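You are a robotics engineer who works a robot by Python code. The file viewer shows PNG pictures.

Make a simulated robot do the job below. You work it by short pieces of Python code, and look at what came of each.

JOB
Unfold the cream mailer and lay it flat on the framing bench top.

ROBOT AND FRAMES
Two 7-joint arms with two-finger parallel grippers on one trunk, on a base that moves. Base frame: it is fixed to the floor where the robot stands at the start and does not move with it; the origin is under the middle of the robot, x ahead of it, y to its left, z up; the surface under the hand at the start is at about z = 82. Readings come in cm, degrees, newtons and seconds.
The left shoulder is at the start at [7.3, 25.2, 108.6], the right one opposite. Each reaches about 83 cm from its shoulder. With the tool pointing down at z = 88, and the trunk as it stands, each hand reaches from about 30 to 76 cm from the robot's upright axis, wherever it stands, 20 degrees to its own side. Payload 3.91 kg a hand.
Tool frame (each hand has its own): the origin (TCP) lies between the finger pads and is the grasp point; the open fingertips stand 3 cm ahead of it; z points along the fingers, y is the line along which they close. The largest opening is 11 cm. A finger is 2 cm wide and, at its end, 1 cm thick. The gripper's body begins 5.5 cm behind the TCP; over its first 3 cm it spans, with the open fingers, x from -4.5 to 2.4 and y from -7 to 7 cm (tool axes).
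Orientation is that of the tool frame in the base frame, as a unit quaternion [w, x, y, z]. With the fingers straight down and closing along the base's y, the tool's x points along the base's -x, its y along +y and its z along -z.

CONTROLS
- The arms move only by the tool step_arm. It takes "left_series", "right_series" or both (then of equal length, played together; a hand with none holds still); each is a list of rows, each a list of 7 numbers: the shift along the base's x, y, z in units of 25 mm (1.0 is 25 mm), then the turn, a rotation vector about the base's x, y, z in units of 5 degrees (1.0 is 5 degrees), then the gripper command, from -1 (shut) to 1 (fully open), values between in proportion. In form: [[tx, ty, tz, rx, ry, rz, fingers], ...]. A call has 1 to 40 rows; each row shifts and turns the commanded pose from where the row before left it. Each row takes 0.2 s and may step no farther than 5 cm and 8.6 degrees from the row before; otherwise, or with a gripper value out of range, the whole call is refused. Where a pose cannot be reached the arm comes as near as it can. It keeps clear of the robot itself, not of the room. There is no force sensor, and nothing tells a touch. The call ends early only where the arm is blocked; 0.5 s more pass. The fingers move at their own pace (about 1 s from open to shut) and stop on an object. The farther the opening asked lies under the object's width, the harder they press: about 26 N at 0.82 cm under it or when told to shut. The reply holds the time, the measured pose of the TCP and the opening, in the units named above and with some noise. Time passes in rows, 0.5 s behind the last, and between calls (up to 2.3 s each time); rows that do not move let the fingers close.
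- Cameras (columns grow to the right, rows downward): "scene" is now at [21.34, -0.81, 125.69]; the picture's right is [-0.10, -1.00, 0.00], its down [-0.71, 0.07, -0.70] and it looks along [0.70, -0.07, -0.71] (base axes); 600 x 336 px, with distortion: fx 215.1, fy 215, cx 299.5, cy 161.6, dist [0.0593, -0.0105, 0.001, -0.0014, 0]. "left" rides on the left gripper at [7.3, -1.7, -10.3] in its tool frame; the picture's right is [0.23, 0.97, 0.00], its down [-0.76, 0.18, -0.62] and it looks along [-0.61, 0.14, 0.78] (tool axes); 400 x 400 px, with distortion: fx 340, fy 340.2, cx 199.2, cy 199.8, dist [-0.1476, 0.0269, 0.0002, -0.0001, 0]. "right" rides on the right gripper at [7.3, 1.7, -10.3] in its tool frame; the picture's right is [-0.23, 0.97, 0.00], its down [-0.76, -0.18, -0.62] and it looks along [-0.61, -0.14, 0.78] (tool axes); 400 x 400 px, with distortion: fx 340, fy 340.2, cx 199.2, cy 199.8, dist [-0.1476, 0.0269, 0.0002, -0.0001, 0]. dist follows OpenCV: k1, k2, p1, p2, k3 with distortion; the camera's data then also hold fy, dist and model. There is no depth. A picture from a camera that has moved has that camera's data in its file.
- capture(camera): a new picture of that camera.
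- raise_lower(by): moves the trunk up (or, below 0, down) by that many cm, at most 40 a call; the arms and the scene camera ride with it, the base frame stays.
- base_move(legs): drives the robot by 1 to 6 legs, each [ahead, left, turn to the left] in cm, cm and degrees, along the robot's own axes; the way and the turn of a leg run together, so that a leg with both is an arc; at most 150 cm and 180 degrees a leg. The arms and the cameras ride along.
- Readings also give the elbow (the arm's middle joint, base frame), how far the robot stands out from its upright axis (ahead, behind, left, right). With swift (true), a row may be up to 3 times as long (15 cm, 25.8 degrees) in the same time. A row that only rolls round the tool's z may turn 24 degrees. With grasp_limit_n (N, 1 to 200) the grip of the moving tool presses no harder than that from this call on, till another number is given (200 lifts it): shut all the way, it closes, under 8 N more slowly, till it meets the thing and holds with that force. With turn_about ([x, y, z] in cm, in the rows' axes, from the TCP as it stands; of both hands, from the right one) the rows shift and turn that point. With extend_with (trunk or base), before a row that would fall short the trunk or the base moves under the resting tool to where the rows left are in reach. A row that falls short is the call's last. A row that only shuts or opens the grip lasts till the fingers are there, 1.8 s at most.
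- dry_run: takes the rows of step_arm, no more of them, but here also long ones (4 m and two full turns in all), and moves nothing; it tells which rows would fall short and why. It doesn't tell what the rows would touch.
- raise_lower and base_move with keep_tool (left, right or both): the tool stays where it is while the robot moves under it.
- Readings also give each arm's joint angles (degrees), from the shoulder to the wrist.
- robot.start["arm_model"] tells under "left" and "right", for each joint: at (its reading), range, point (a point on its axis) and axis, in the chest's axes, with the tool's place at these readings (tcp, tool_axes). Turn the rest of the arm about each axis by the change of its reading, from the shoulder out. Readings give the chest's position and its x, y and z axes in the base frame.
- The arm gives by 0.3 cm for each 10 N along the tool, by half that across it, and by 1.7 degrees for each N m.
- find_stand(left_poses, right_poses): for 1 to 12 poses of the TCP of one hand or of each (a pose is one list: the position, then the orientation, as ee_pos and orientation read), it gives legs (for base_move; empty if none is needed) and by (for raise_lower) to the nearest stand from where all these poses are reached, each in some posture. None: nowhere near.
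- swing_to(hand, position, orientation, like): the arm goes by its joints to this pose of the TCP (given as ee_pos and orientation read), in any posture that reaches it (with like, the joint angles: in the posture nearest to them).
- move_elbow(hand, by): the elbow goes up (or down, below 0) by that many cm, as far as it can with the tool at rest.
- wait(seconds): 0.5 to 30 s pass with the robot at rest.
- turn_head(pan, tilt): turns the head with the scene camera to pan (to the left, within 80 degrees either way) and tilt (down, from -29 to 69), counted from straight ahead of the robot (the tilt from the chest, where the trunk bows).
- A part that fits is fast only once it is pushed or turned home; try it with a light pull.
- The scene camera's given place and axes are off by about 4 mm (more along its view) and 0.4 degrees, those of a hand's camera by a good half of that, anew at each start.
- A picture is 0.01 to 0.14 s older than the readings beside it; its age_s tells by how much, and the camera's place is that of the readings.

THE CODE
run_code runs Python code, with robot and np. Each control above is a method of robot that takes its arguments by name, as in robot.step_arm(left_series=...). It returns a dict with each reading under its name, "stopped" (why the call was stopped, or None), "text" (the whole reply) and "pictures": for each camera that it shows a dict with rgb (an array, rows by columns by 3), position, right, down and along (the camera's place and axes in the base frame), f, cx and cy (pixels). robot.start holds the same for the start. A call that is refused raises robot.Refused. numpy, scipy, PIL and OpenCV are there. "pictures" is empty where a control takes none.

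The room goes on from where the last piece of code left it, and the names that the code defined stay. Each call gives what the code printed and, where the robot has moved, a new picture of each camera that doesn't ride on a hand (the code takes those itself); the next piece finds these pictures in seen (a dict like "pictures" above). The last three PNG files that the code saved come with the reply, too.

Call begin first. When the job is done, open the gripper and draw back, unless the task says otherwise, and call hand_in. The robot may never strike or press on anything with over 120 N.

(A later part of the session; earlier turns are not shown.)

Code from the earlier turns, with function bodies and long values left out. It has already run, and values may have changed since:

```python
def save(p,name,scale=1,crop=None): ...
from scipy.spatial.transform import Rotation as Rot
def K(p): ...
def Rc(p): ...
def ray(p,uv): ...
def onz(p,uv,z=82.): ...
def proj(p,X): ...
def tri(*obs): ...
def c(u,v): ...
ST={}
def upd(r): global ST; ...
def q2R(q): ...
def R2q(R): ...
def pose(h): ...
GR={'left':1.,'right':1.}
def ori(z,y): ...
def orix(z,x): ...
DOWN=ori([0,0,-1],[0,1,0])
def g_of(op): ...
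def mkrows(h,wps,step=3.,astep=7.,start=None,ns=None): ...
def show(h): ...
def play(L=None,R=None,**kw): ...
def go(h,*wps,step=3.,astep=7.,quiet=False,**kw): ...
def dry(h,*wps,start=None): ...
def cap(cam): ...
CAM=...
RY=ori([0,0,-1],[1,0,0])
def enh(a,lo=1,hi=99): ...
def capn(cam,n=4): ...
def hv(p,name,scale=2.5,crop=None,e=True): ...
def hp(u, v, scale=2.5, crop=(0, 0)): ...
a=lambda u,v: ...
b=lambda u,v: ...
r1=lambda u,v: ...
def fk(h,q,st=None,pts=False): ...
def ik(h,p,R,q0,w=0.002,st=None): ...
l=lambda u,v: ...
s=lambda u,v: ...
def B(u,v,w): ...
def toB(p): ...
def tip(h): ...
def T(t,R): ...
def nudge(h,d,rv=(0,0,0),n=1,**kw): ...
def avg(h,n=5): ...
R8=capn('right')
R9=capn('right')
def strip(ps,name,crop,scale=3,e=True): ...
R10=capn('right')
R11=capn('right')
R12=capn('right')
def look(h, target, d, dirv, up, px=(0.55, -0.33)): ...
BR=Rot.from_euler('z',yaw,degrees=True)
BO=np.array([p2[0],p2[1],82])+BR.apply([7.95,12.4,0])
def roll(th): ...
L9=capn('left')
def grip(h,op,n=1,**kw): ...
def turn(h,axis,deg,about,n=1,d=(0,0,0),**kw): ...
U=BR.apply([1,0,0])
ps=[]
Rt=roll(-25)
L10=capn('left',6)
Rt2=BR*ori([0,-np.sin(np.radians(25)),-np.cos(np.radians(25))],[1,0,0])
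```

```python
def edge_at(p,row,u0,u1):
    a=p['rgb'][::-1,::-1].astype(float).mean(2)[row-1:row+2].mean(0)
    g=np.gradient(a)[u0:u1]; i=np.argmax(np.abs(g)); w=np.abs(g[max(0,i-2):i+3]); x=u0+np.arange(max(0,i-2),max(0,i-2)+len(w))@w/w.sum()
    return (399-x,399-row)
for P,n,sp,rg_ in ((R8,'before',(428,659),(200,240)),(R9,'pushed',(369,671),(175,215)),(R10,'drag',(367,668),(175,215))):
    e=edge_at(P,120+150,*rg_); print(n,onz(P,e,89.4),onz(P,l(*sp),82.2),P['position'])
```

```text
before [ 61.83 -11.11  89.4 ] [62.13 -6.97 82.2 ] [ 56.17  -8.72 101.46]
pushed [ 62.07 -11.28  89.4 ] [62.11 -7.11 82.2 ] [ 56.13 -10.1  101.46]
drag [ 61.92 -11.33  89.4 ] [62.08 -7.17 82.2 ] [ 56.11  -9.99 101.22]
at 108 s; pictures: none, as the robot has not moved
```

```python
print(toB(onz(L10,l(530,768),89.4)),toB(onz(L10,l(700,90),89.4)))
RLh=BR*ori([0.03,-0.16,-1],[0,1,0])
go('left',(T(B(-2,-6,11),Rt),Rt,0),(T(B(0,-2.0,9),RLh),RLh,0),(T(B(0,-2.0,1.6),RLh),RLh,0),step=2)
t0=toB(tip('left')); print(t0)
nudge('left',[0,0,0.3-t0[2]],n=3); print(toB(tip('left')))
nudge('left',[0,0,-.9],n=2); print(toB(tip('left')))
Rr=roll(4)
go('right',([58,-20,100],Rr,7),(T(B(0,-14.4,9),Rr),Rr,7),(T(B(0,-14.2,4.8),Rr),Rr,7),step=2)
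print(toB(tip('right')))
L11=capn('left'); hv(L11,'a.png',3,(0,120,400,400))
R15=capn('right'); hv(R15,'b.png',3,(0,120,400,400))
```

```text
[ -8.43 -12.24   7.4 ] [  5.68 -12.2    7.4 ]
left p [61.89 -0.48 86.47] z [ 0.02 -0.16 -0.99] y [ 0.04  0.99 -0.15] open 0.0 j [118.0, 5.0, -92.8, 57.7, -85.8, 78.4, -130.3] elb [40.62, 24.95, 107.58]
[-0.17 -2.08  1.51]
[-0.16 -2.05  0.46]
[-0.23 -2.13  0.38]
right p [ 61.63 -13.21  89.84] z [ 0.01  0.07 -1.  ] y [0.04 1.   0.07] open 7.03 j [120.7, 23.4, -90.3, 72.2, -87.7, 86.6, -129.0] elb [38.98, -36.01, 109.06]
[ -0.01 -14.15   4.85]
at 116 s; pictures: scene, a.png, b.png
```

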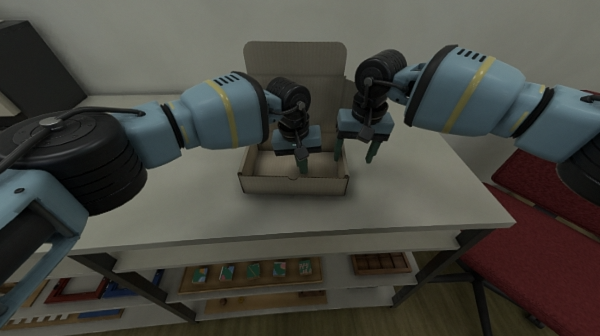

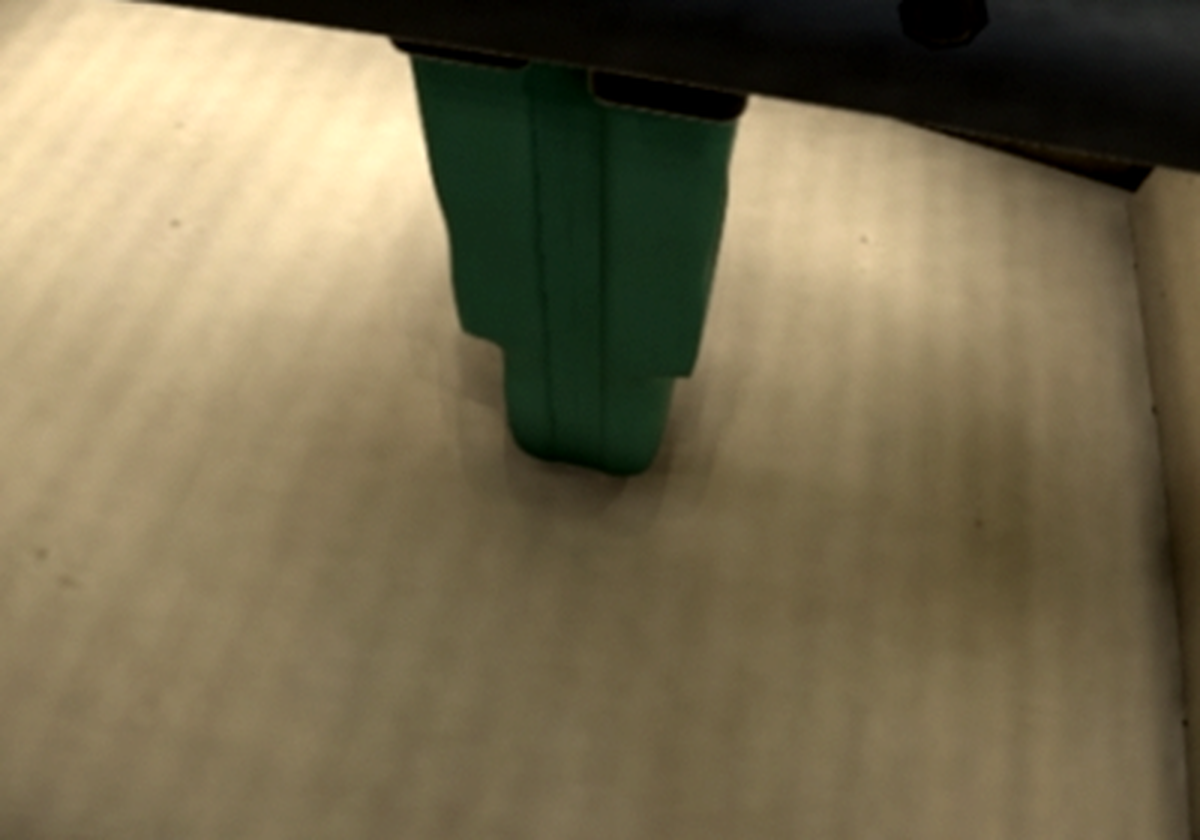

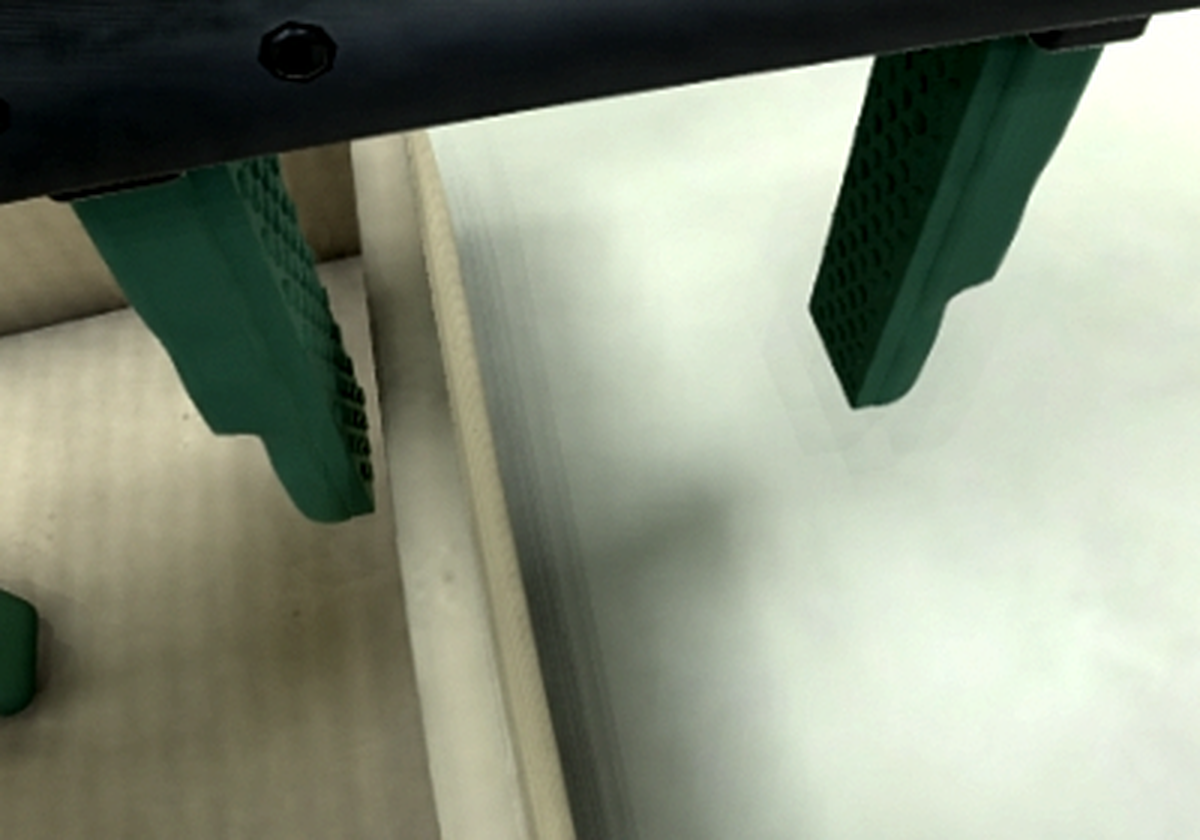

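```python
nudge('left',[0,0,-.35]); 
cmd=toB(tip('right')); op0=ST['right_opening']; ps=[capn('left',2)]
for i in range(8):
    d=np.array([0,-.25 if i else -.6,0]); nudge('right',BR.apply(d)); cmd+=d
    t=toB(tip('right')); print(i,'cmd',cmd,'lag',t-cmd,'left',toB(tip('left')),round(ST['right_opening']-op0,2))
    if ST['right_opening']-op0>0.28: break
ps.append(capn('left',2))
for i in range(3):
    d=np.array([0,0,.4]); nudge('right',BR.apply(d)); cmd+=d
    t=toB(tip('right')); print(i,'cmd',cmd,'lag',t-cmd,'left',toB(tip('left')),round(ST['right_opening']-op0,2))
    ps.append(capn('left',2))
strip(ps,'a.png',(320,160,400,400),3.6)
R16=capn('right'); hv(R16,'b.png',3,(0,120,400,400))
```

```text
0 cmd [ -0.14 -14.73   4.85] lag [ 0.06  0.04 -0.17] left [-0.23 -2.14  0.37] 0.05
1 cmd [ -0.14 -14.98   4.85] lag [0.08 0.35 0.01] left [-0.23 -2.15  0.37] 0.13
2 cmd [ -0.14 -15.23   4.85] lag [-0.01  0.46 -0.02] left [-0.23 -2.2   0.37] 0.16
3 cmd [ -0.14 -15.48   4.85] lag [-0.02  0.51  0.16] left [ 0.03 -2.23  0.35] 0.21
4 cmd [ -0.14 -15.73   4.85] lag [0.12 0.59 0.23] left [ 0.02 -2.28  0.35] 0.21
5 cmd [ -0.14 -15.98   4.85] lag [-0.17  0.57  0.19] left [-0.13 -2.4   0.37] 0.24
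6 cmd [ -0.14 -16.23   4.85] lag [-0.07  0.7   0.22] left [-0.15 -2.47  0.38] 0.28
7 cmd [ -0.14 -16.48   4.85] lag [-0.08  0.91  0.25] left [-0.25 -2.46  0.34] 0.33
0 cmd [ -0.14 -16.48   5.25] lag [-0.02  0.55 -0.05] left [-0.25 -2.5   0.35] 0.3
1 cmd [ -0.14 -16.48   5.65] lag [-0.16  0.54 -0.25] left [-0.24 -2.51  0.35] 0.26
2 cmd [ -0.14 -16.48   6.05] lag [-0.17  0.41 -0.36] left [-0.06 -2.55  0.41] 0.2
at 122 s; pictures: scene, a.png, b.png
```

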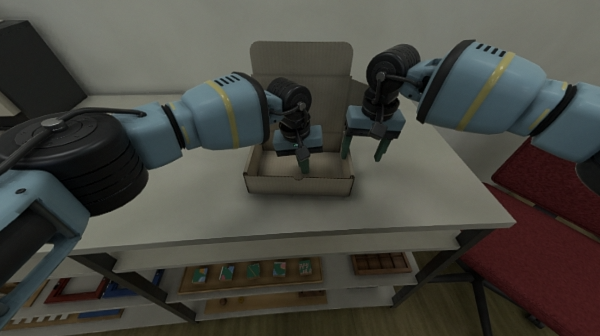

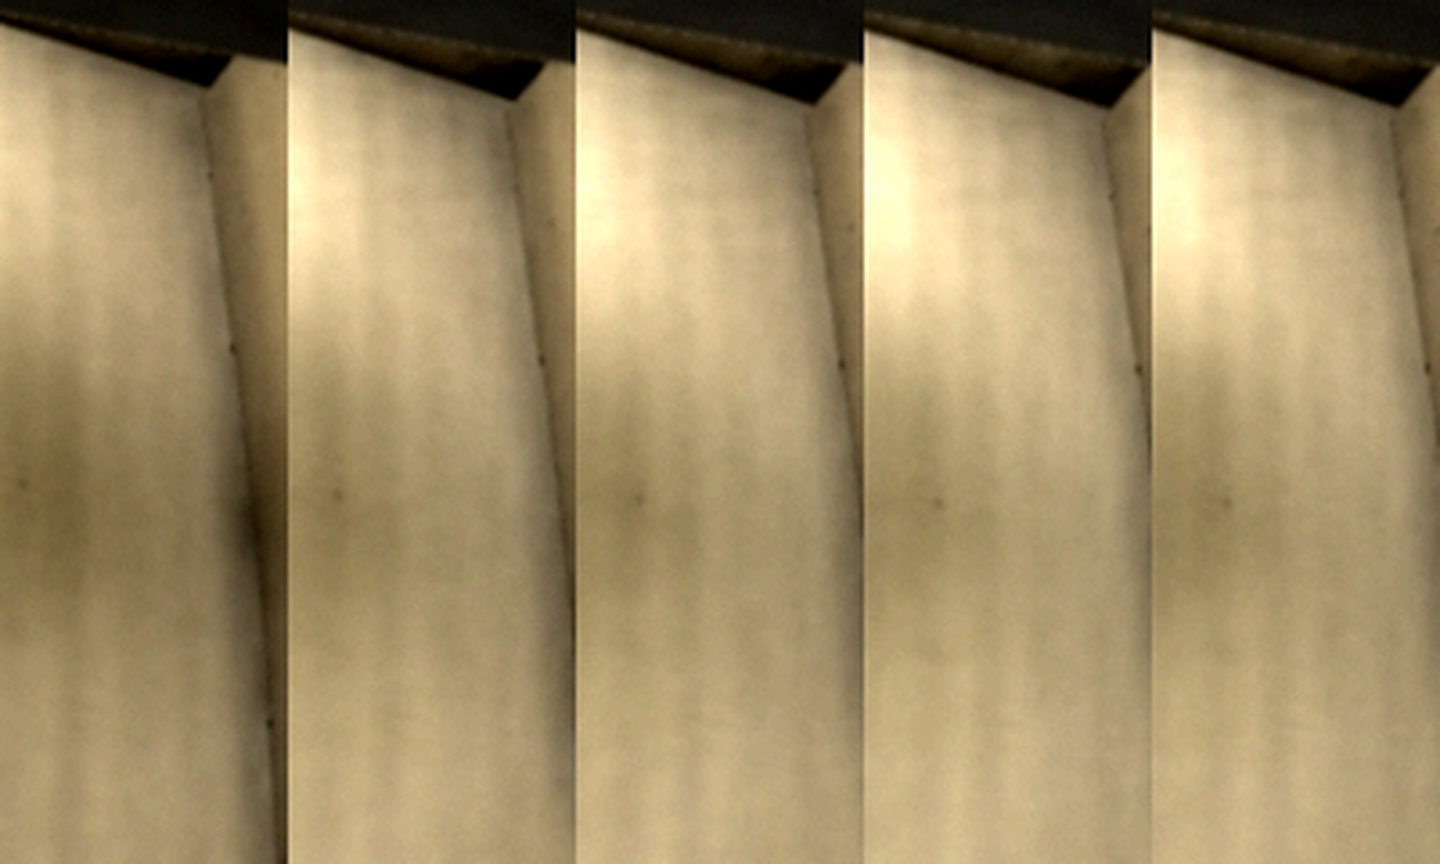

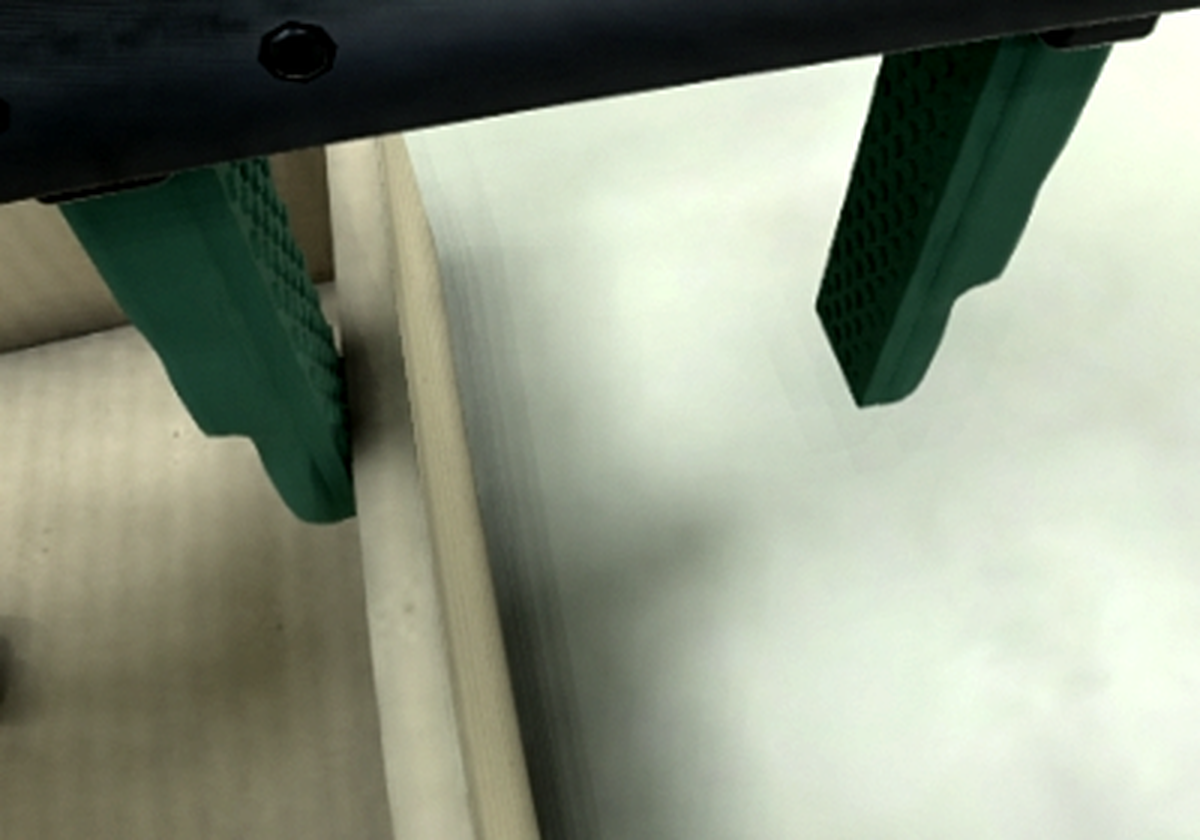

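```python
nudge('right',BR.apply([0,1.3,0]),n=2); print(toB(tip('right')),toB(tip('left')),ST['right_opening']-op0)
R17=capn('right'); hv(R17,'b.png',3,(0,120,400,400))
for P,n,sp,rs in ((R15,'before',(296,613),(448,577)),(R16,'pushed',(278,627),(409,608))):
    print(n,toB(onz(P,l(*rs),89.4)),toB(onz(P,l(*sp),82.2)))
L12=capn('left'); hv(L12,'a.png',3,(0,120,400,400))
```

```text
[ -0.07 -15.32   5.95] [-0.06 -2.55  0.4 ] 0.009999999999999787
before [ -3.16 -11.98   7.4 ] [-0.32 -8.17  0.2 ]
pushed [ -3.12 -13.13   7.4 ] [-0.26 -9.3   0.2 ]
at 124 s; pictures: scene, b.png, a.png
```

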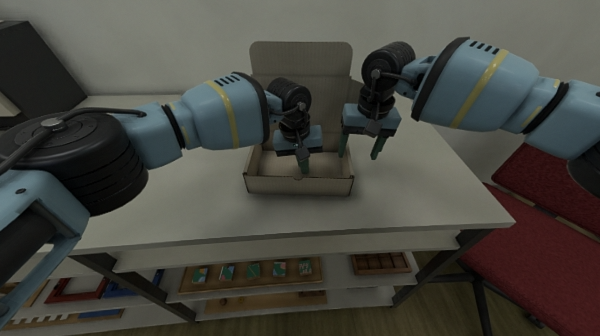

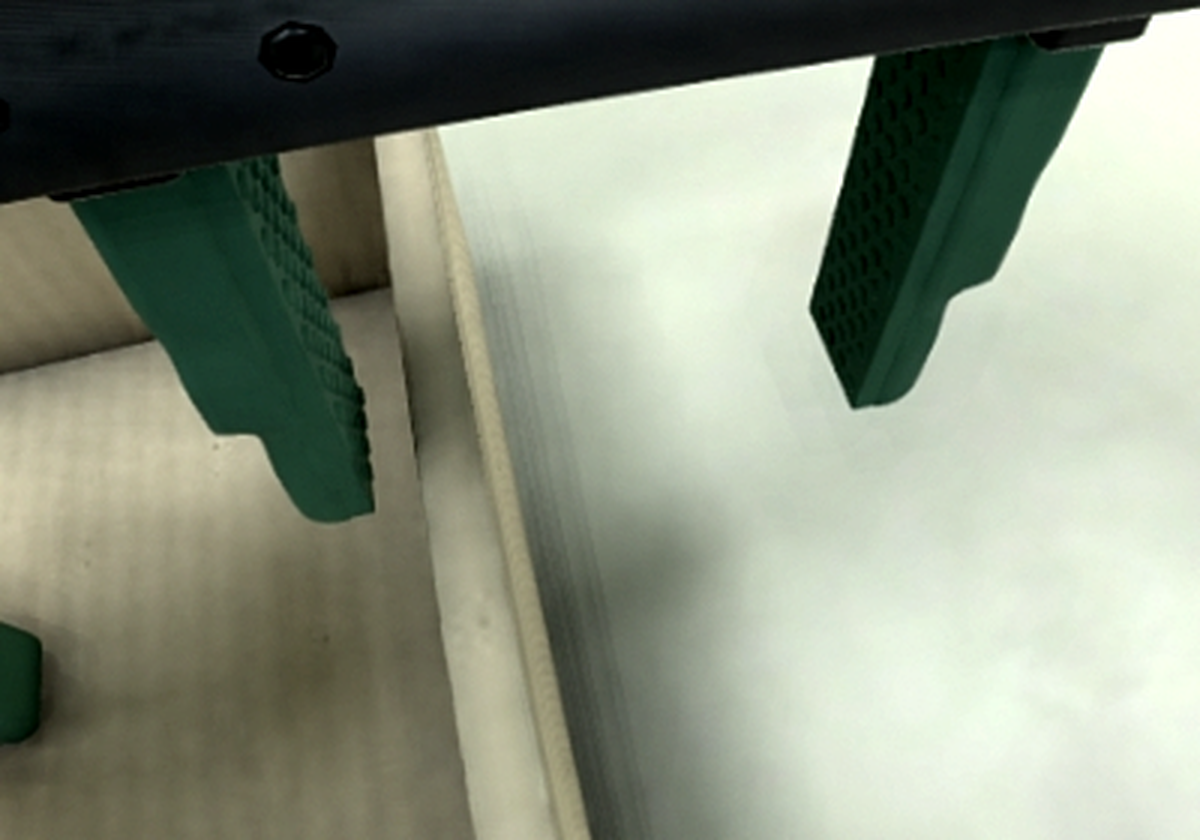

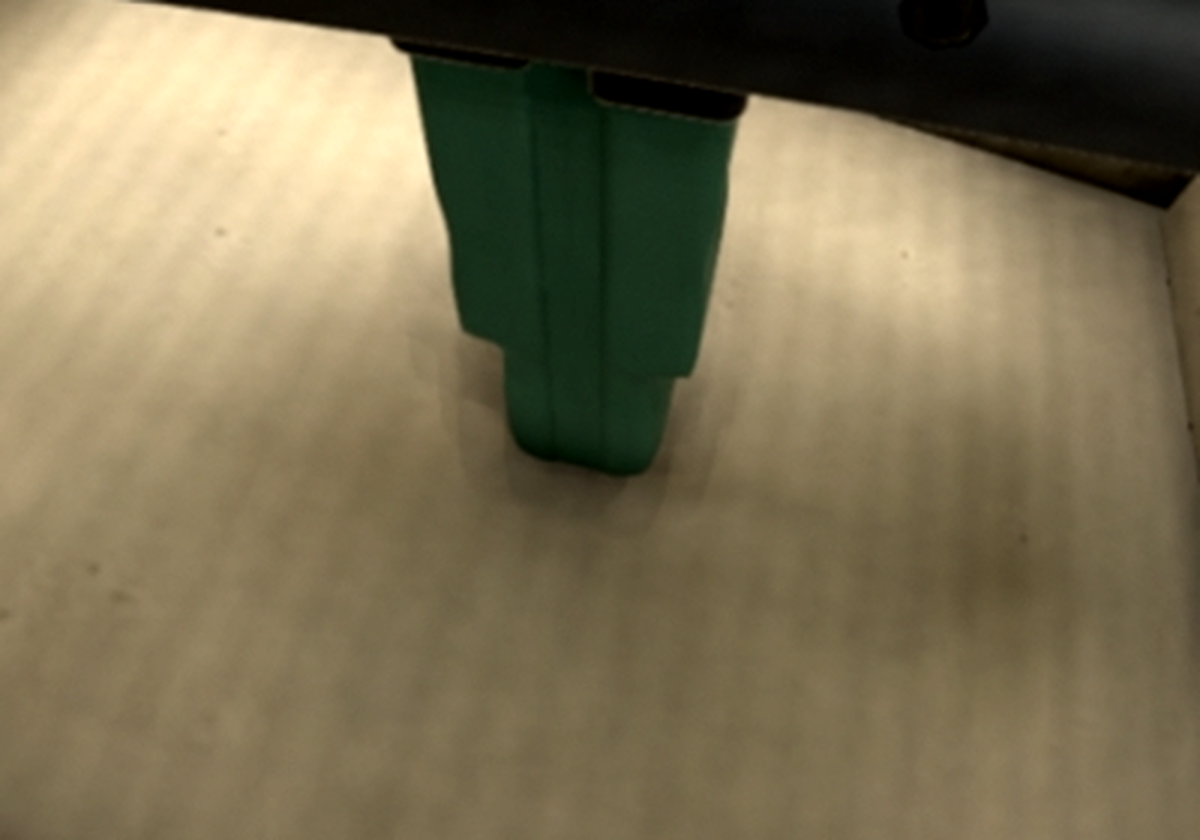

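```python
def rv(P,Q): return BR.inv().apply(Rot.from_matrix(Rc(Q).T@Rc(P)).as_rotvec(degrees=True))
print('R15->R16',rv(R15,R16),'R15->R17',rv(R15,R17))
print('R8->R9',rv(R8,R9),'R11->R12',rv(R11,R12))
print('L11->L12',rv(L11,L12), 'L11 vs cmd', BR.inv().apply((pose('left')[1]*RLh.inv()).as_rotvec(degrees=True)))
print(ST['text'])
```

```text
R15->R16 [0.01 0.18 0.15] R15->R17 [ 0.08  0.01 -0.22]
R8->R9 [0.34 0.01 0.15] R11->R12 [-0.15 -0.74 -0.08]
L11->L12 [-0.67  0.02 -0.05] L11 vs cmd [-0.64  0.03 -0.18]
t: 123.6
left_ee_pos: [61.97, -0.91, 85.36]
left_orientation: [0.013, 0.021, 0.996, -0.085]
left_opening: 0.0
left_joint angles: [117.9, 4.6, -94.9, 57.3, -84.4, 75.7, -130.7]
left_elbow: [40.86, 24.96, 107.04]
right_ee_pos: [61.53, -14.38, 90.94]
right_orientation: [0.004, 0.021, 0.999, 0.033]
right_opening: 7.04
right_joint angles: [121.5, 24.6, -89.6, 72.5, -87.2, 87.9, -129.6]
right_elbow: [38.56, -36.22, 109.36]
right joints allow a turn about the tool's z of: [300.0, -40.0]
trunk travel left (down, up): [-35.5, 16.0]
robot x, y, heading: [0.02, -0.23, 0.1]
stands out: [66.8, 30.7, 31.9, 43.2]
chest position: [5.46, -0.14, 109.82]
chest axes: [[0.8613, 0.0002, -0.508], [0.0, 1.0, 0.0005], [0.508, -0.0005, 0.8613]]
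head pan, tilt: [0.0, 45.1]
at 124 s; pictures: none, as the robot has not moved
```

```python
BO=BO+BR.apply([-0.1,-1.1,0])
nudge('right',[0,0,6],n=3)
nudge('left',[0,0,3],n=2)
RLh=BR*ori([0.03,-0.08,-1],[0,1,0])
go('left',(T(B(0,4.5,1.6),RLh),RLh,0),step=2)
t0=toB(tip('left')); nudge('left',[0,0,-0.3-t0[2]],n=3); print(toB(tip('left')))
def pitch(ph,th=0): return BR*Rot.from_euler('x',th,degrees=True)*Rot.from_euler('y',-ph,degrees=True)*DOWN
Rr=pitch(30,12)
go('right',(T(B(2,-11,12),Rr),Rr,0),(T(B(4,-8,10),Rr),Rr,0),(T(B(6,-8,6.0),Rr),Rr,0),step=2)
cmd=toB(tip('right')); print(cmd)
for i in range(8):
    d=np.array([.25 if i else .6,0,0]); nudge('right',BR.apply(d)); cmd+=d
    t=toB(tip('right')); print(i,'cmd',cmd,'lag',t-cmd,'left',toB(tip('left')))
    if cmd[0]-t[0]>0.25: break
R18=capn('right'); hv(R18,'b.png',3,(0,120,400,400))
```

```text
left p [62.33  4.78 86.61] z [ 0.03 -0.09 -1.  ] y [ 0.04  1.   -0.09] open 0.0 j [120.4, 11.2, -96.1, 63.4, -85.7, 79.4, -130.4] elb [40.42, 29.0, 108.49]
[0.13 4.62 0.35]
right p [66.41 -8.83 90.35] z [ 0.5   0.16 -0.85] y [0.04 0.98 0.21] open 0.01 j [119.1, 25.5, -91.8, 84.7, -113.6, 64.2, -109.7] elb [38.58, -37.02, 107.94]
[ 6.17 -8.14  5.8 ]
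0 cmd [ 6.77 -8.14  5.8 ] lag [-0.27 -0.02  0.2 ] left [0.12 4.61 0.35]
at 131 s; pictures: scene, b.png
```

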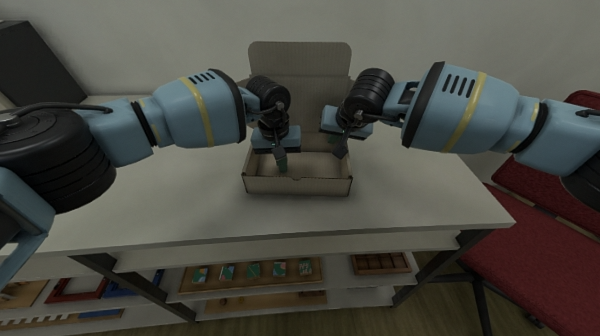

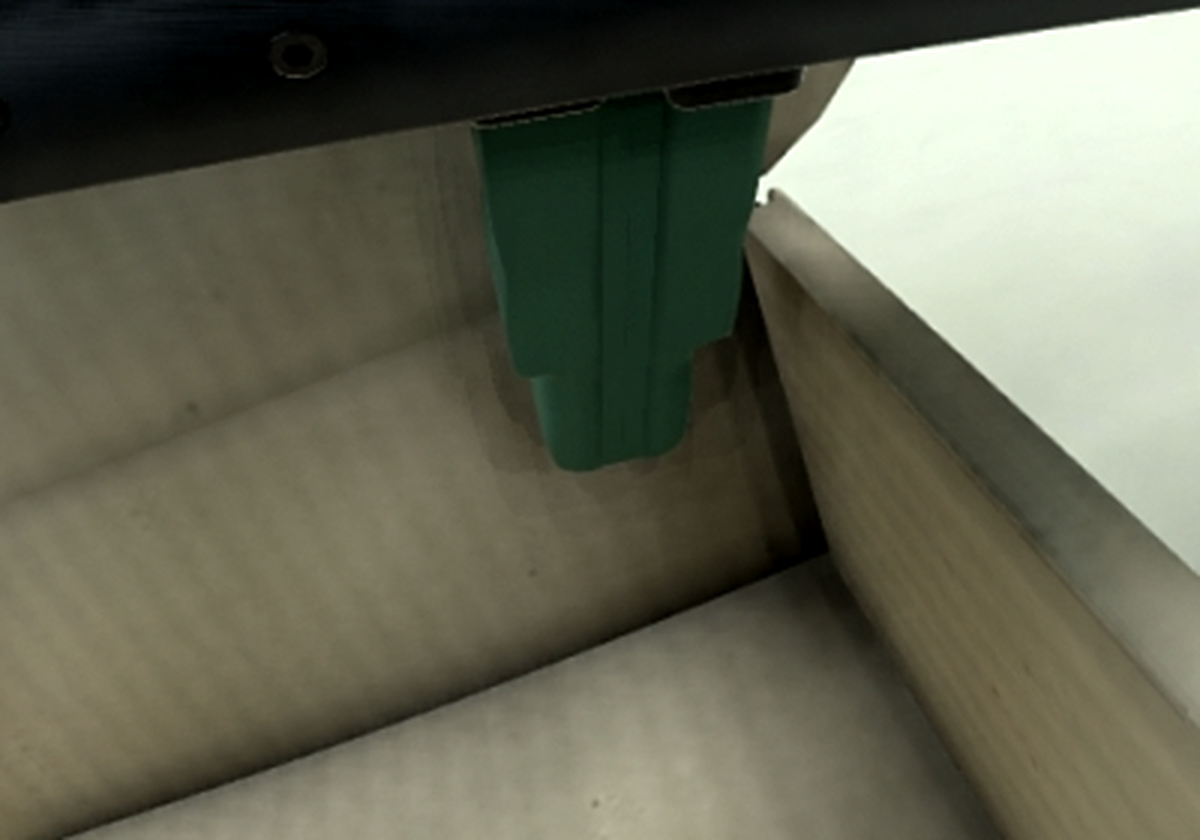

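```python
cmd=np.array([6.6,-8.1,6.0])
for i in range(7):
    d=np.array([.25,0,0]); nudge('right',BR.apply(d)); cmd+=d
    t=toB(tip('right')); print(i,'cmd',cmd,'lag',t-cmd,'left',toB(tip('left')))
    if cmd[0]-t[0]>0.3: break
R18=capn('right'); hv(R18,'b.png',3,(0,120,400,400))
```

```text
0 cmd [ 6.85 -8.1   6.  ] lag [ 0.04  0.02 -0.2 ] left [0.12 4.61 0.35]
1 cmd [ 7.1 -8.1  6. ] lag [-0.21 -0.   -0.25] left [0.13 4.61 0.35]
2 cmd [ 7.35 -8.1   6.  ] lag [-0.09 -0.02 -0.13] left [0.13 4.61 0.35]
3 cmd [ 7.6 -8.1  6. ] lag [-0.02 -0.01 -0.15] left [0.17 4.61 0.36]
4 cmd [ 7.85 -8.1   6.  ] lag [-0.09  0.04 -0.09] left [0.16 4.6  0.34]
5 cmd [ 8.1 -8.1  6. ] lag [-0.16 -0.12 -0.18] left [0.19 4.59 0.34]
6 cmd [ 8.35 -8.1   6.  ] lag [ 0.04 -0.02 -0.17] left [0.21 4.57 0.34]
at 135 s; pictures: scene, b.png
```

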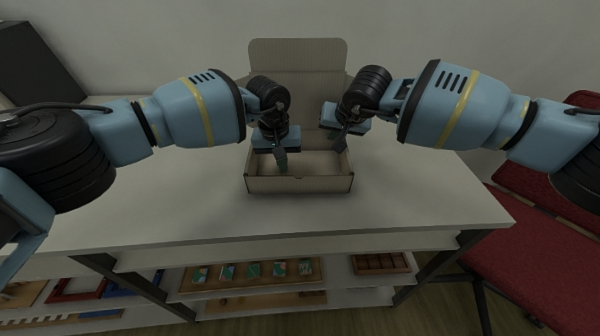

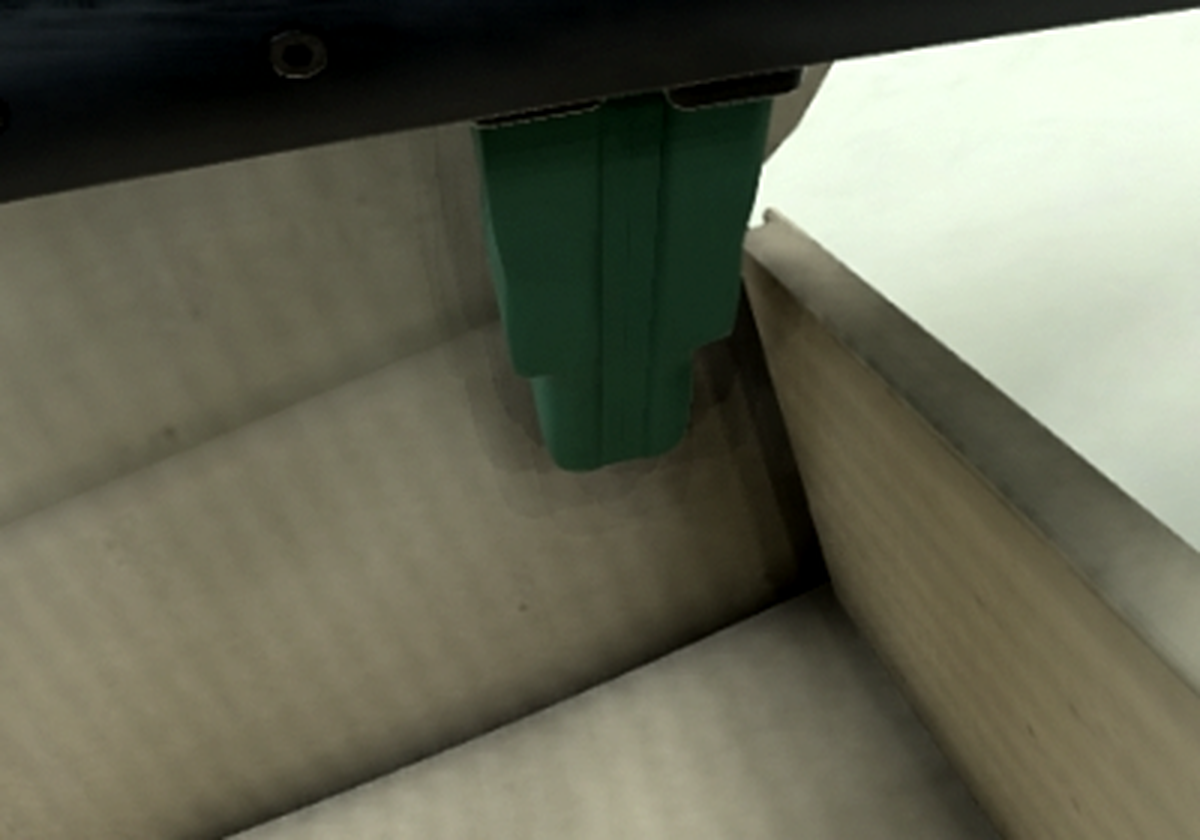

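```python
nudge('right',BR.apply([-4,0,4]),n=3)
nudge('left',[0,0,11],n=4)
go('left',([56,20,104],DOWN,0))
go('right',([57,-8,102],DOWN,8),([59,-6,102],RY,11))
go('right',([61.8,-8,95.5],ori([0,-0.2,-1],[1,0,0]),11))
R19=capn('right',8); hv(R19,'a.png',3.5,(0,200,400,400))
```

```text
left p [ 55.99  20.   103.94] z [ 0.  0. -1.] y [0. 1. 0.] open 0.0 j [135.2, 35.2, -89.5, 86.2, -78.2, 100.0, -127.9] elb [35.18, 41.9, 116.95]
right p [ 59.01  -5.88 101.99] z [-0.  0. -1.] y [ 1.  0. -0.] open 11.01 j [133.5, 12.5, -89.7, 67.6, -79.1, 97.5, -34.2] elb [39.66, -29.3, 116.26]
right p [61.89 -8.1  95.5 ] z [ 0.   -0.2  -0.98] y [1. 0. 0.] open 11.01 j [129.7, 7.3, -97.1, 59.2, -86.3, 98.4, -39.2] elb [40.3, -26.29, 113.75]
at 145 s; pictures: scene, a.png
```

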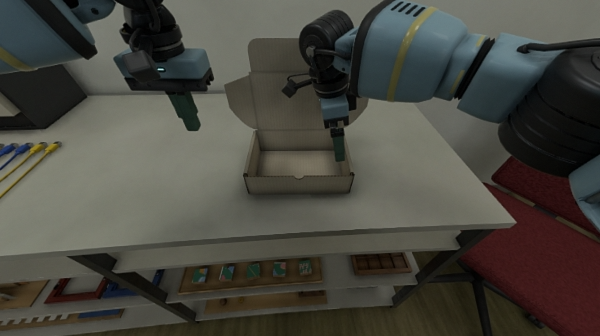

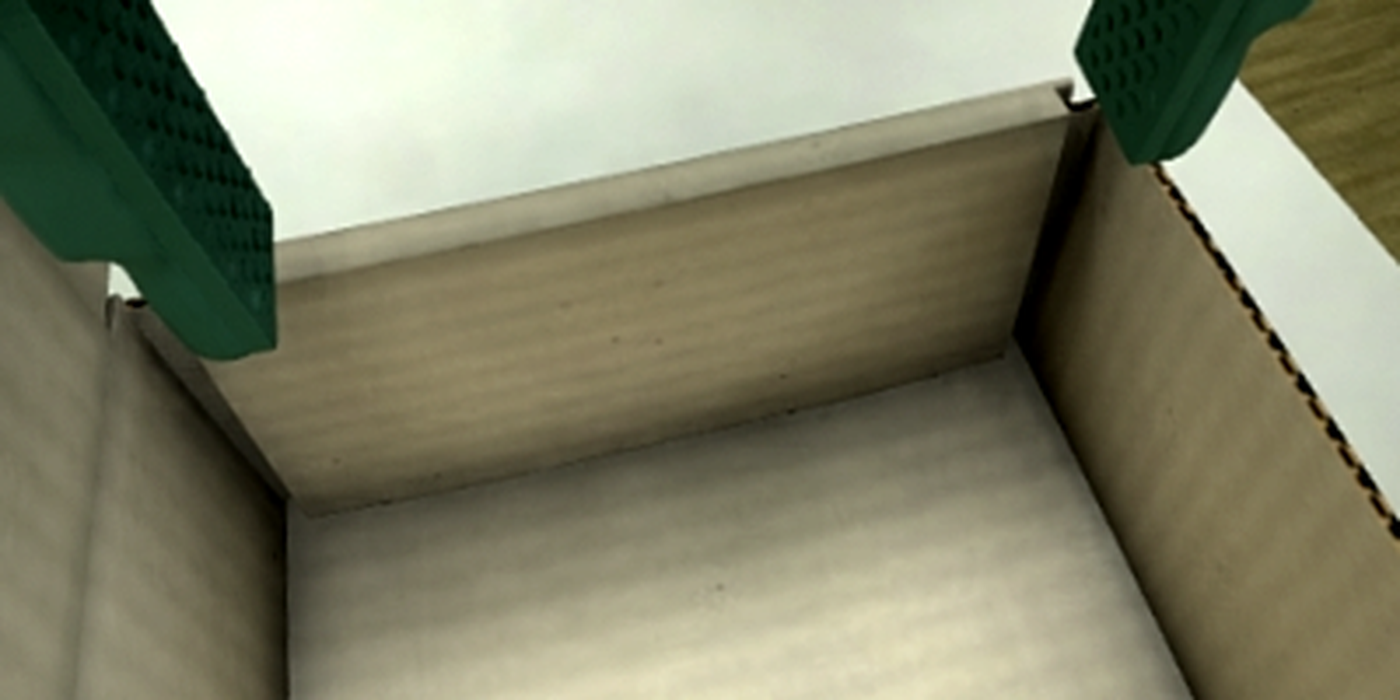

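```python
a19=lambda u,v:hp(u,v,3.5,(0,200))
p1,p2=onz(R19,a19(275,243),89.42),onz(R19,a19(1071,78),89.42); print(p1,p2)
yaw=np.degrees(np.arctan2(p1[1]-p2[1],p1[0]-p2[0])); print(yaw)
BR=Rot.from_euler('z',yaw,degrees=True); BO=np.array([p2[0],p2[1],82])+BR.apply([7.95,12.4,0]); print(BO)
Rq=BR*ori([0,-0.45,-1],[1,0,0])
go('right',(B(-7.5,-10,14),Rq,11),(B(-7.5,-11.2,11.3),Rq,11))
R20=capn('right',8); hv(R20,'a.png',3,(0,120,400,400))
c0=(399-proj(R20,B(-8,-11.6,7.4))[0]).astype(int); print(c0)
hv(R20,'b.png',7,(c0[0]-70,250,c0[0]+60,400))
```

```text
[ 68.35 -11.94  89.42] [ 54.54 -12.05  89.42]
0.45609337913897496
[62.39  0.41 82.  ]
right p [ 55.07 -10.77  93.4 ] z [ 0.   -0.41 -0.91] y [ 1.    0.01 -0.  ] open 11.01 j [134.1, 12.3, -106.4, 81.2, -84.8, 101.2, -25.1] elb [39.61, -29.67, 115.79]
[216 282]
at 146 s; pictures: scene, a.png, b.png
```

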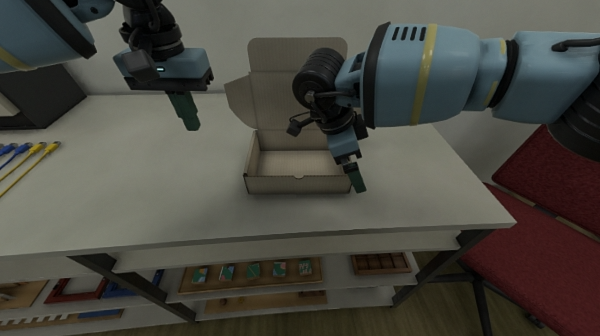

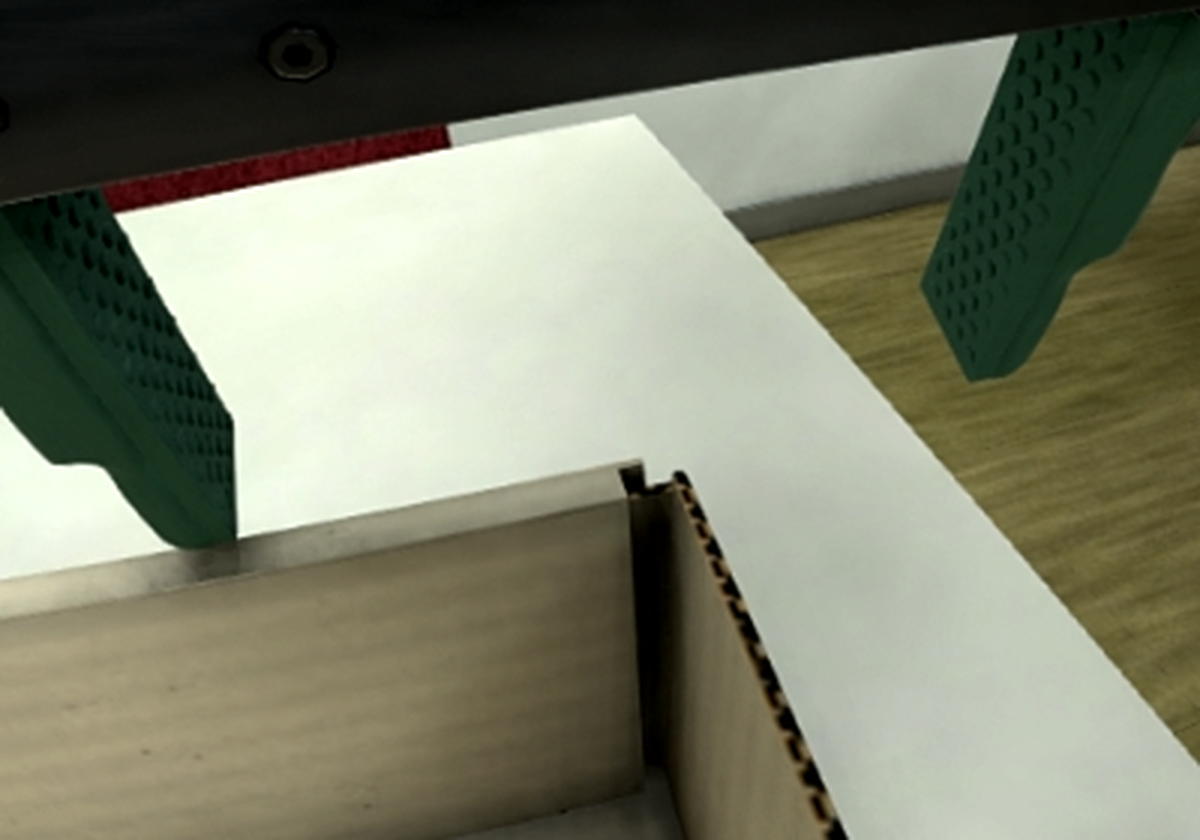

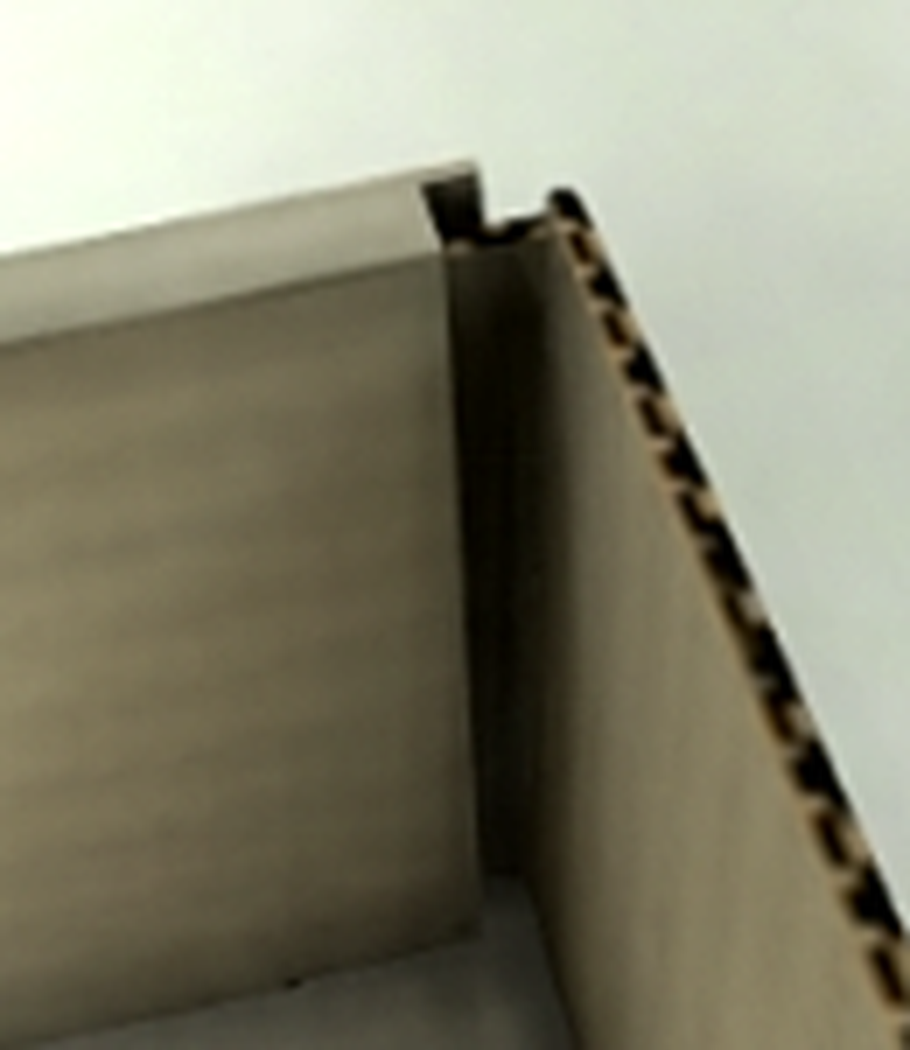

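```python
def onplane(p,uv,axis,val):
    o,d=ray(p,uv); o=toB(o); d=BR.inv().apply(d); return o+d*(val-o[axis])/d[axis]
bb=lambda u,v:hp(u,v,7,(146,250))
print('strip inner top end',toB(tri((R20,bb(443,246)),(R19,a19(1068,115)))[0]))
print('outer top end',toB(tri((R20,bb(475,160)),(R19,a19(1071,78)))[0]))
print('panel foot end',toB(tri((R20,bb(482,935)),(R19,a19(1005,355)))[0]))
for n,uv,v in (('panel top end',(443,246),-11.58),('panel foot end',(482,935),-11.58),('front wall inner top',(562,245),-11.6),('front wall outer top',(590,222),-11.6),('ear top inner',(455,252),-11.9),('ear root',(545,235),-11.9),('floor corner',(522,875),-11.9),('wall foot',(545,935),-11.58),('dot',(293,983),-11.58)):
    print(n,onplane(R20,bb(*uv),1,v))
print('front wall top',onplane(R20,l(838,838),2,7.3),onplane(R20,l(690,490),2,7.3))
```

```text
strip inner top end [ -7.71 -11.9    7.09]
outer top end [ -8.11 -12.63   7.16]
panel foot end [ -7.41 -11.63  -0.08]
panel top end [ -7.66 -11.58   7.41]
panel foot end [ -7.4  -11.58  -0.04]
front wall inner top [ -8.44 -11.6    7.18]
front wall outer top [ -8.63 -11.6    7.32]
ear top inner [ -7.79 -11.9    7.04]
ear root [ -8.4  -11.9    7.02]
floor corner [ -7.82 -11.9    0.16]
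wall foot [ -7.91 -11.58  -0.26]
dot [ -5.83 -11.58  -0.08]
front wall top [-8.58 -5.76  7.3 ] [ -8.6  -11.52   7.3 ]
at 146 s; pictures: none, as the robot has not moved
```

```python
from scipy.spatial import cKDTree
def boxpts(x,y,z,s=.7):
    g=[np.linspace(a,b,max(2,int((b-a)/s)+1)) for a,b in (x,y,z)]
    P=np.stack(np.meshgrid(*g,indexing='ij'),-1).reshape(-1,3)
    m=np.zeros(len(P),bool)
    for k,(a,b) in enumerate((x,y,z)): m|=np.isclose(P[:,k],a)|np.isclose(P[:,k],b)
    return P[m]
def handpts(h,op=0,fingers=True):
    sg=-1 if h=='left' else 1; P=[]
    if fingers:
        for s_ in (1,-1):
            P.append(boxpts((-1,1),sorted((s_*op/2,s_*(op/2+1))),(1,3),.5)); P.append(boxpts((-1,1),sorted((s_*op/2,s_*(op/2+1.9))),(-5.5,1),.5))
    P.append(boxpts((-4.5,2.4),(-7,7),(-8.5,-5.5))); P.append(boxpts((-4.5,2.8),(-6.5,6.5),(-13,-8.5)))
    th=np.linspace(0,2*np.pi,36); P.append(np.array([[4.8*np.cos(a),4.8*np.sin(a),z] for a in th for z in np.arange(-28,-12.5,1)]))
    P.append(boxpts((5.8,10.5),(sg*1.7-2,sg*1.7+2.2),(-13.5,-8.8))); P.append(boxpts((4,9),(sg*1.7-1,sg*1.7+1),(-19,-13)))
    return np.vstack(P)
def world(h,p,R,op=0,fingers=True): return R.apply(handpts(h,op,fingers))+np.array(p)
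def hh(pl,Rl,pr,Rr,ol=0,orr=0): return round(float(cKDTree(world('left',pl,Rl,ol)).query(world('right',pr,Rr,orr))[0].min()),1)
def campred(h,p,R):
    base=dict(R20 if h=='right' else L12); sg=1 if h=='left' else -1
    base.update(position=np.array(p)+R.apply(CAM[h][0]),right=R.apply([.23*sg,.97,0]),down=R.apply([-.76,.18*sg,-.62]),along=R.apply(CAM[h][1])); return base
def E(yaw=0,ph=0,th=0): return BR*Rot.from_euler('x',th,degrees=True)*Rot.from_euler('y',-ph,degrees=True)*Rot.from_euler('z',yaw,degrees=True)*DOWN
walls=np.vstack([boxpts((-8,8),(11.55,12.4),(0,7.45),.4),boxpts((-8,8),(-12.4,-11.55),(0,7.45),.4),boxpts((-8.6,-7.8),(-12,12),(0,7.4),.4),boxpts((7.8,8.6),(-12,12),(0,7.4),.4),boxpts((8.4,10.5),(-18.5,18.5),(7.4,30),.5)])
def hb(h,p,R,op=0): return round(float(cKDTree(walls).query(toB(world(h,p,R,op,False)))[0].min()),1)
for yw,th,u,v in ((-30,-12,-1,0.5),(-35,-12,-1,1),(-35,-8,-1,0),(-35,-15,-1,0)):
    Rl=E(yw,0,th); pl=T(B(u,v,.4),Rl); Rr=E(0,0,-8); pr=T(B(-1,-12,6.4),Rr)
    print(yw,th,u,v,'hands',hh(pl,Rl,pr,Rr,0,1),'box',hb('left',pl,Rl),(399-proj(campred('left',pl,Rl),[B(6,-11.55,.2),B(0,-11.55,.2),B(-4,-11.55,.2),B(6,-11.55,7.4)])).round().tolist())
```

```text
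-30 -12 -1 0.5 hands 0.1 box 1.5 [[330.0, 146.0], [379.0, 210.0], [418.0, 266.0], [384.0, 53.0]]
-35 -12 -1 1 hands 0.2 box 1.3 [[320.0, 138.0], [373.0, 197.0], [415.0, 247.0], [369.0, 45.0]]
-35 -8 -1 0 hands 0.2 box 1.5 [[315.0, 130.0], [369.0, 191.0], [414.0, 243.0], [358.0, 30.0]]
-35 -15 -1 0 hands 0.4 box 1.2 [[307.0, 145.0], [358.0, 206.0], [399.0, 257.0], [357.0, 53.0]]
at 146 s; pictures: none, as the robot has not moved
```

```python
RLh=E(0,3,-8); pl=T(B(1,5.5,.4),RLh); Rr=E(0,35,-12); pr=T(B(-3.5,-12.05,6.8),Rr)
print(hh(pl,RLh,pr,Rr,0,3),hb('left',pl,RLh),hb('right',pr,Rr,3))
go('right',(B(-8,-11,16),None,3),(T(B(-5,-11.6,10),Rr),Rr,3))
def hold(h,u,v,R,press=0.8,w0=9,wc=0.42):
    go(h,(T(B(u,v,w0),R),R,0),(T(B(u,v,wc+1.0),R),R,0),step=2.5,quiet=True)
    t0=toB(tip(h)); nudge(h,[0,0,wc-press-t0[2]],n=3); print('hold',h,toB(tip(h)))
go('left',(T(B(-1,6,13),RLh),RLh,0),quiet=True)
hold('left',1,5.5,RLh,0.6)
go('right',(pr,Rr,3),step=1.5)
ps=[capn('right',3)]
grip('right',1.5); grip('right',0); print(toB(tip('right')),ST['right_opening'])
ps.append(capn('right',3))
strip(ps,'a.png',(140,200,280,400),4.5)
```

```text
4.7 0.5 3.8
right p [ 55.58 -10.84  94.24] z [ 0.57 -0.16 -0.81] y [-0.01  0.98 -0.2 ] open 3.01 j [142.9, 23.6, -113.9, 111.0, -112.4, 77.5, -92.9] elb [36.98, -35.88, 119.29]
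hold left [1.06 5.68 0.39]
right p [ 57.5  -11.25  91.15] z [ 0.58 -0.16 -0.8 ] y [-0.01  0.98 -0.21] open 3.01 j [139.8, 22.7, -116.0, 107.2, -116.1, 74.8, -93.5] elb [37.63, -35.7, 117.35]
[ -3.29 -12.11   6.72] 1.1
at 157 s; pictures: scene, a.png
```

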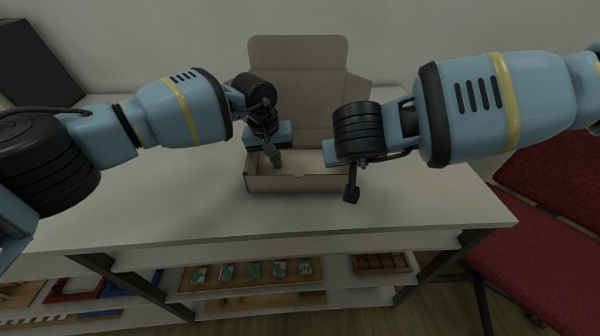

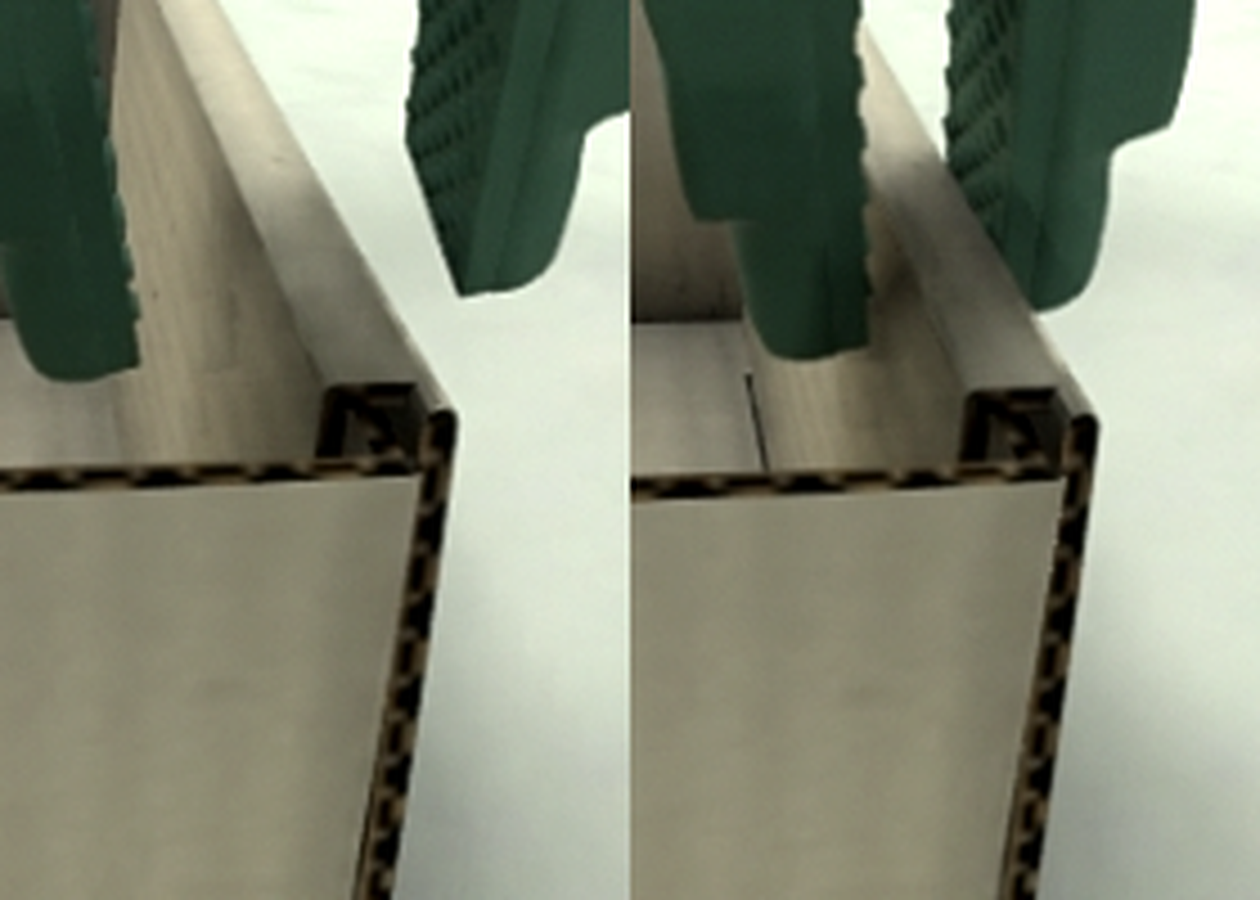

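```python
U=BR.apply([1,0,0]); V=BR.apply([0,1,0])
ps=[]
for i in range(6):
    turn('right',U,5,B(-3.5,-12.4,6.9),n=2); print(toB(tip('right')),ST['right_opening'],BR.inv().apply(pose('right')[1].apply([0,1,0])),toB(tip('left')))
    ps.append(capn('right',3))
def grid(ps,name,crop,scale,nc=3):
    ims=[p['rgb'][::-1,::-1][crop[1]:crop[3],crop[0]:crop[2]] for p in ps]
    while len(ims)%nc: ims.append(ims[-1]*0)
    a=np.concatenate([np.concatenate(ims[i:i+nc],1) for i in range(0,len(ims),nc)],0); save(enh(a),name,scale)
grid(ps,'a.png',(150,220,270,340),4.2)
```

```text
[ -3.28 -12.04   6.8 ] 0.96 [ 0.    0.99 -0.12] [1.08 5.67 0.39]
[ -3.41 -12.02   6.74] 0.87 [ 0.01  1.   -0.03] [1.06 5.64 0.39]
[ -3.35 -11.97   6.78] 0.86 [0.   1.   0.04] [1.06 5.64 0.39]
[ -3.42 -12.15   6.77] 0.98 [-0.    0.99  0.13] [1.06 5.63 0.39]
[ -3.39 -12.08   6.83] 1.04 [-0.    0.98  0.21] [1.06 5.63 0.39]
[ -3.35 -12.13   6.94] 1.15 [-0.    0.95  0.3 ] [1.03 5.67 0.34]
at 162 s; pictures: scene, a.png
```

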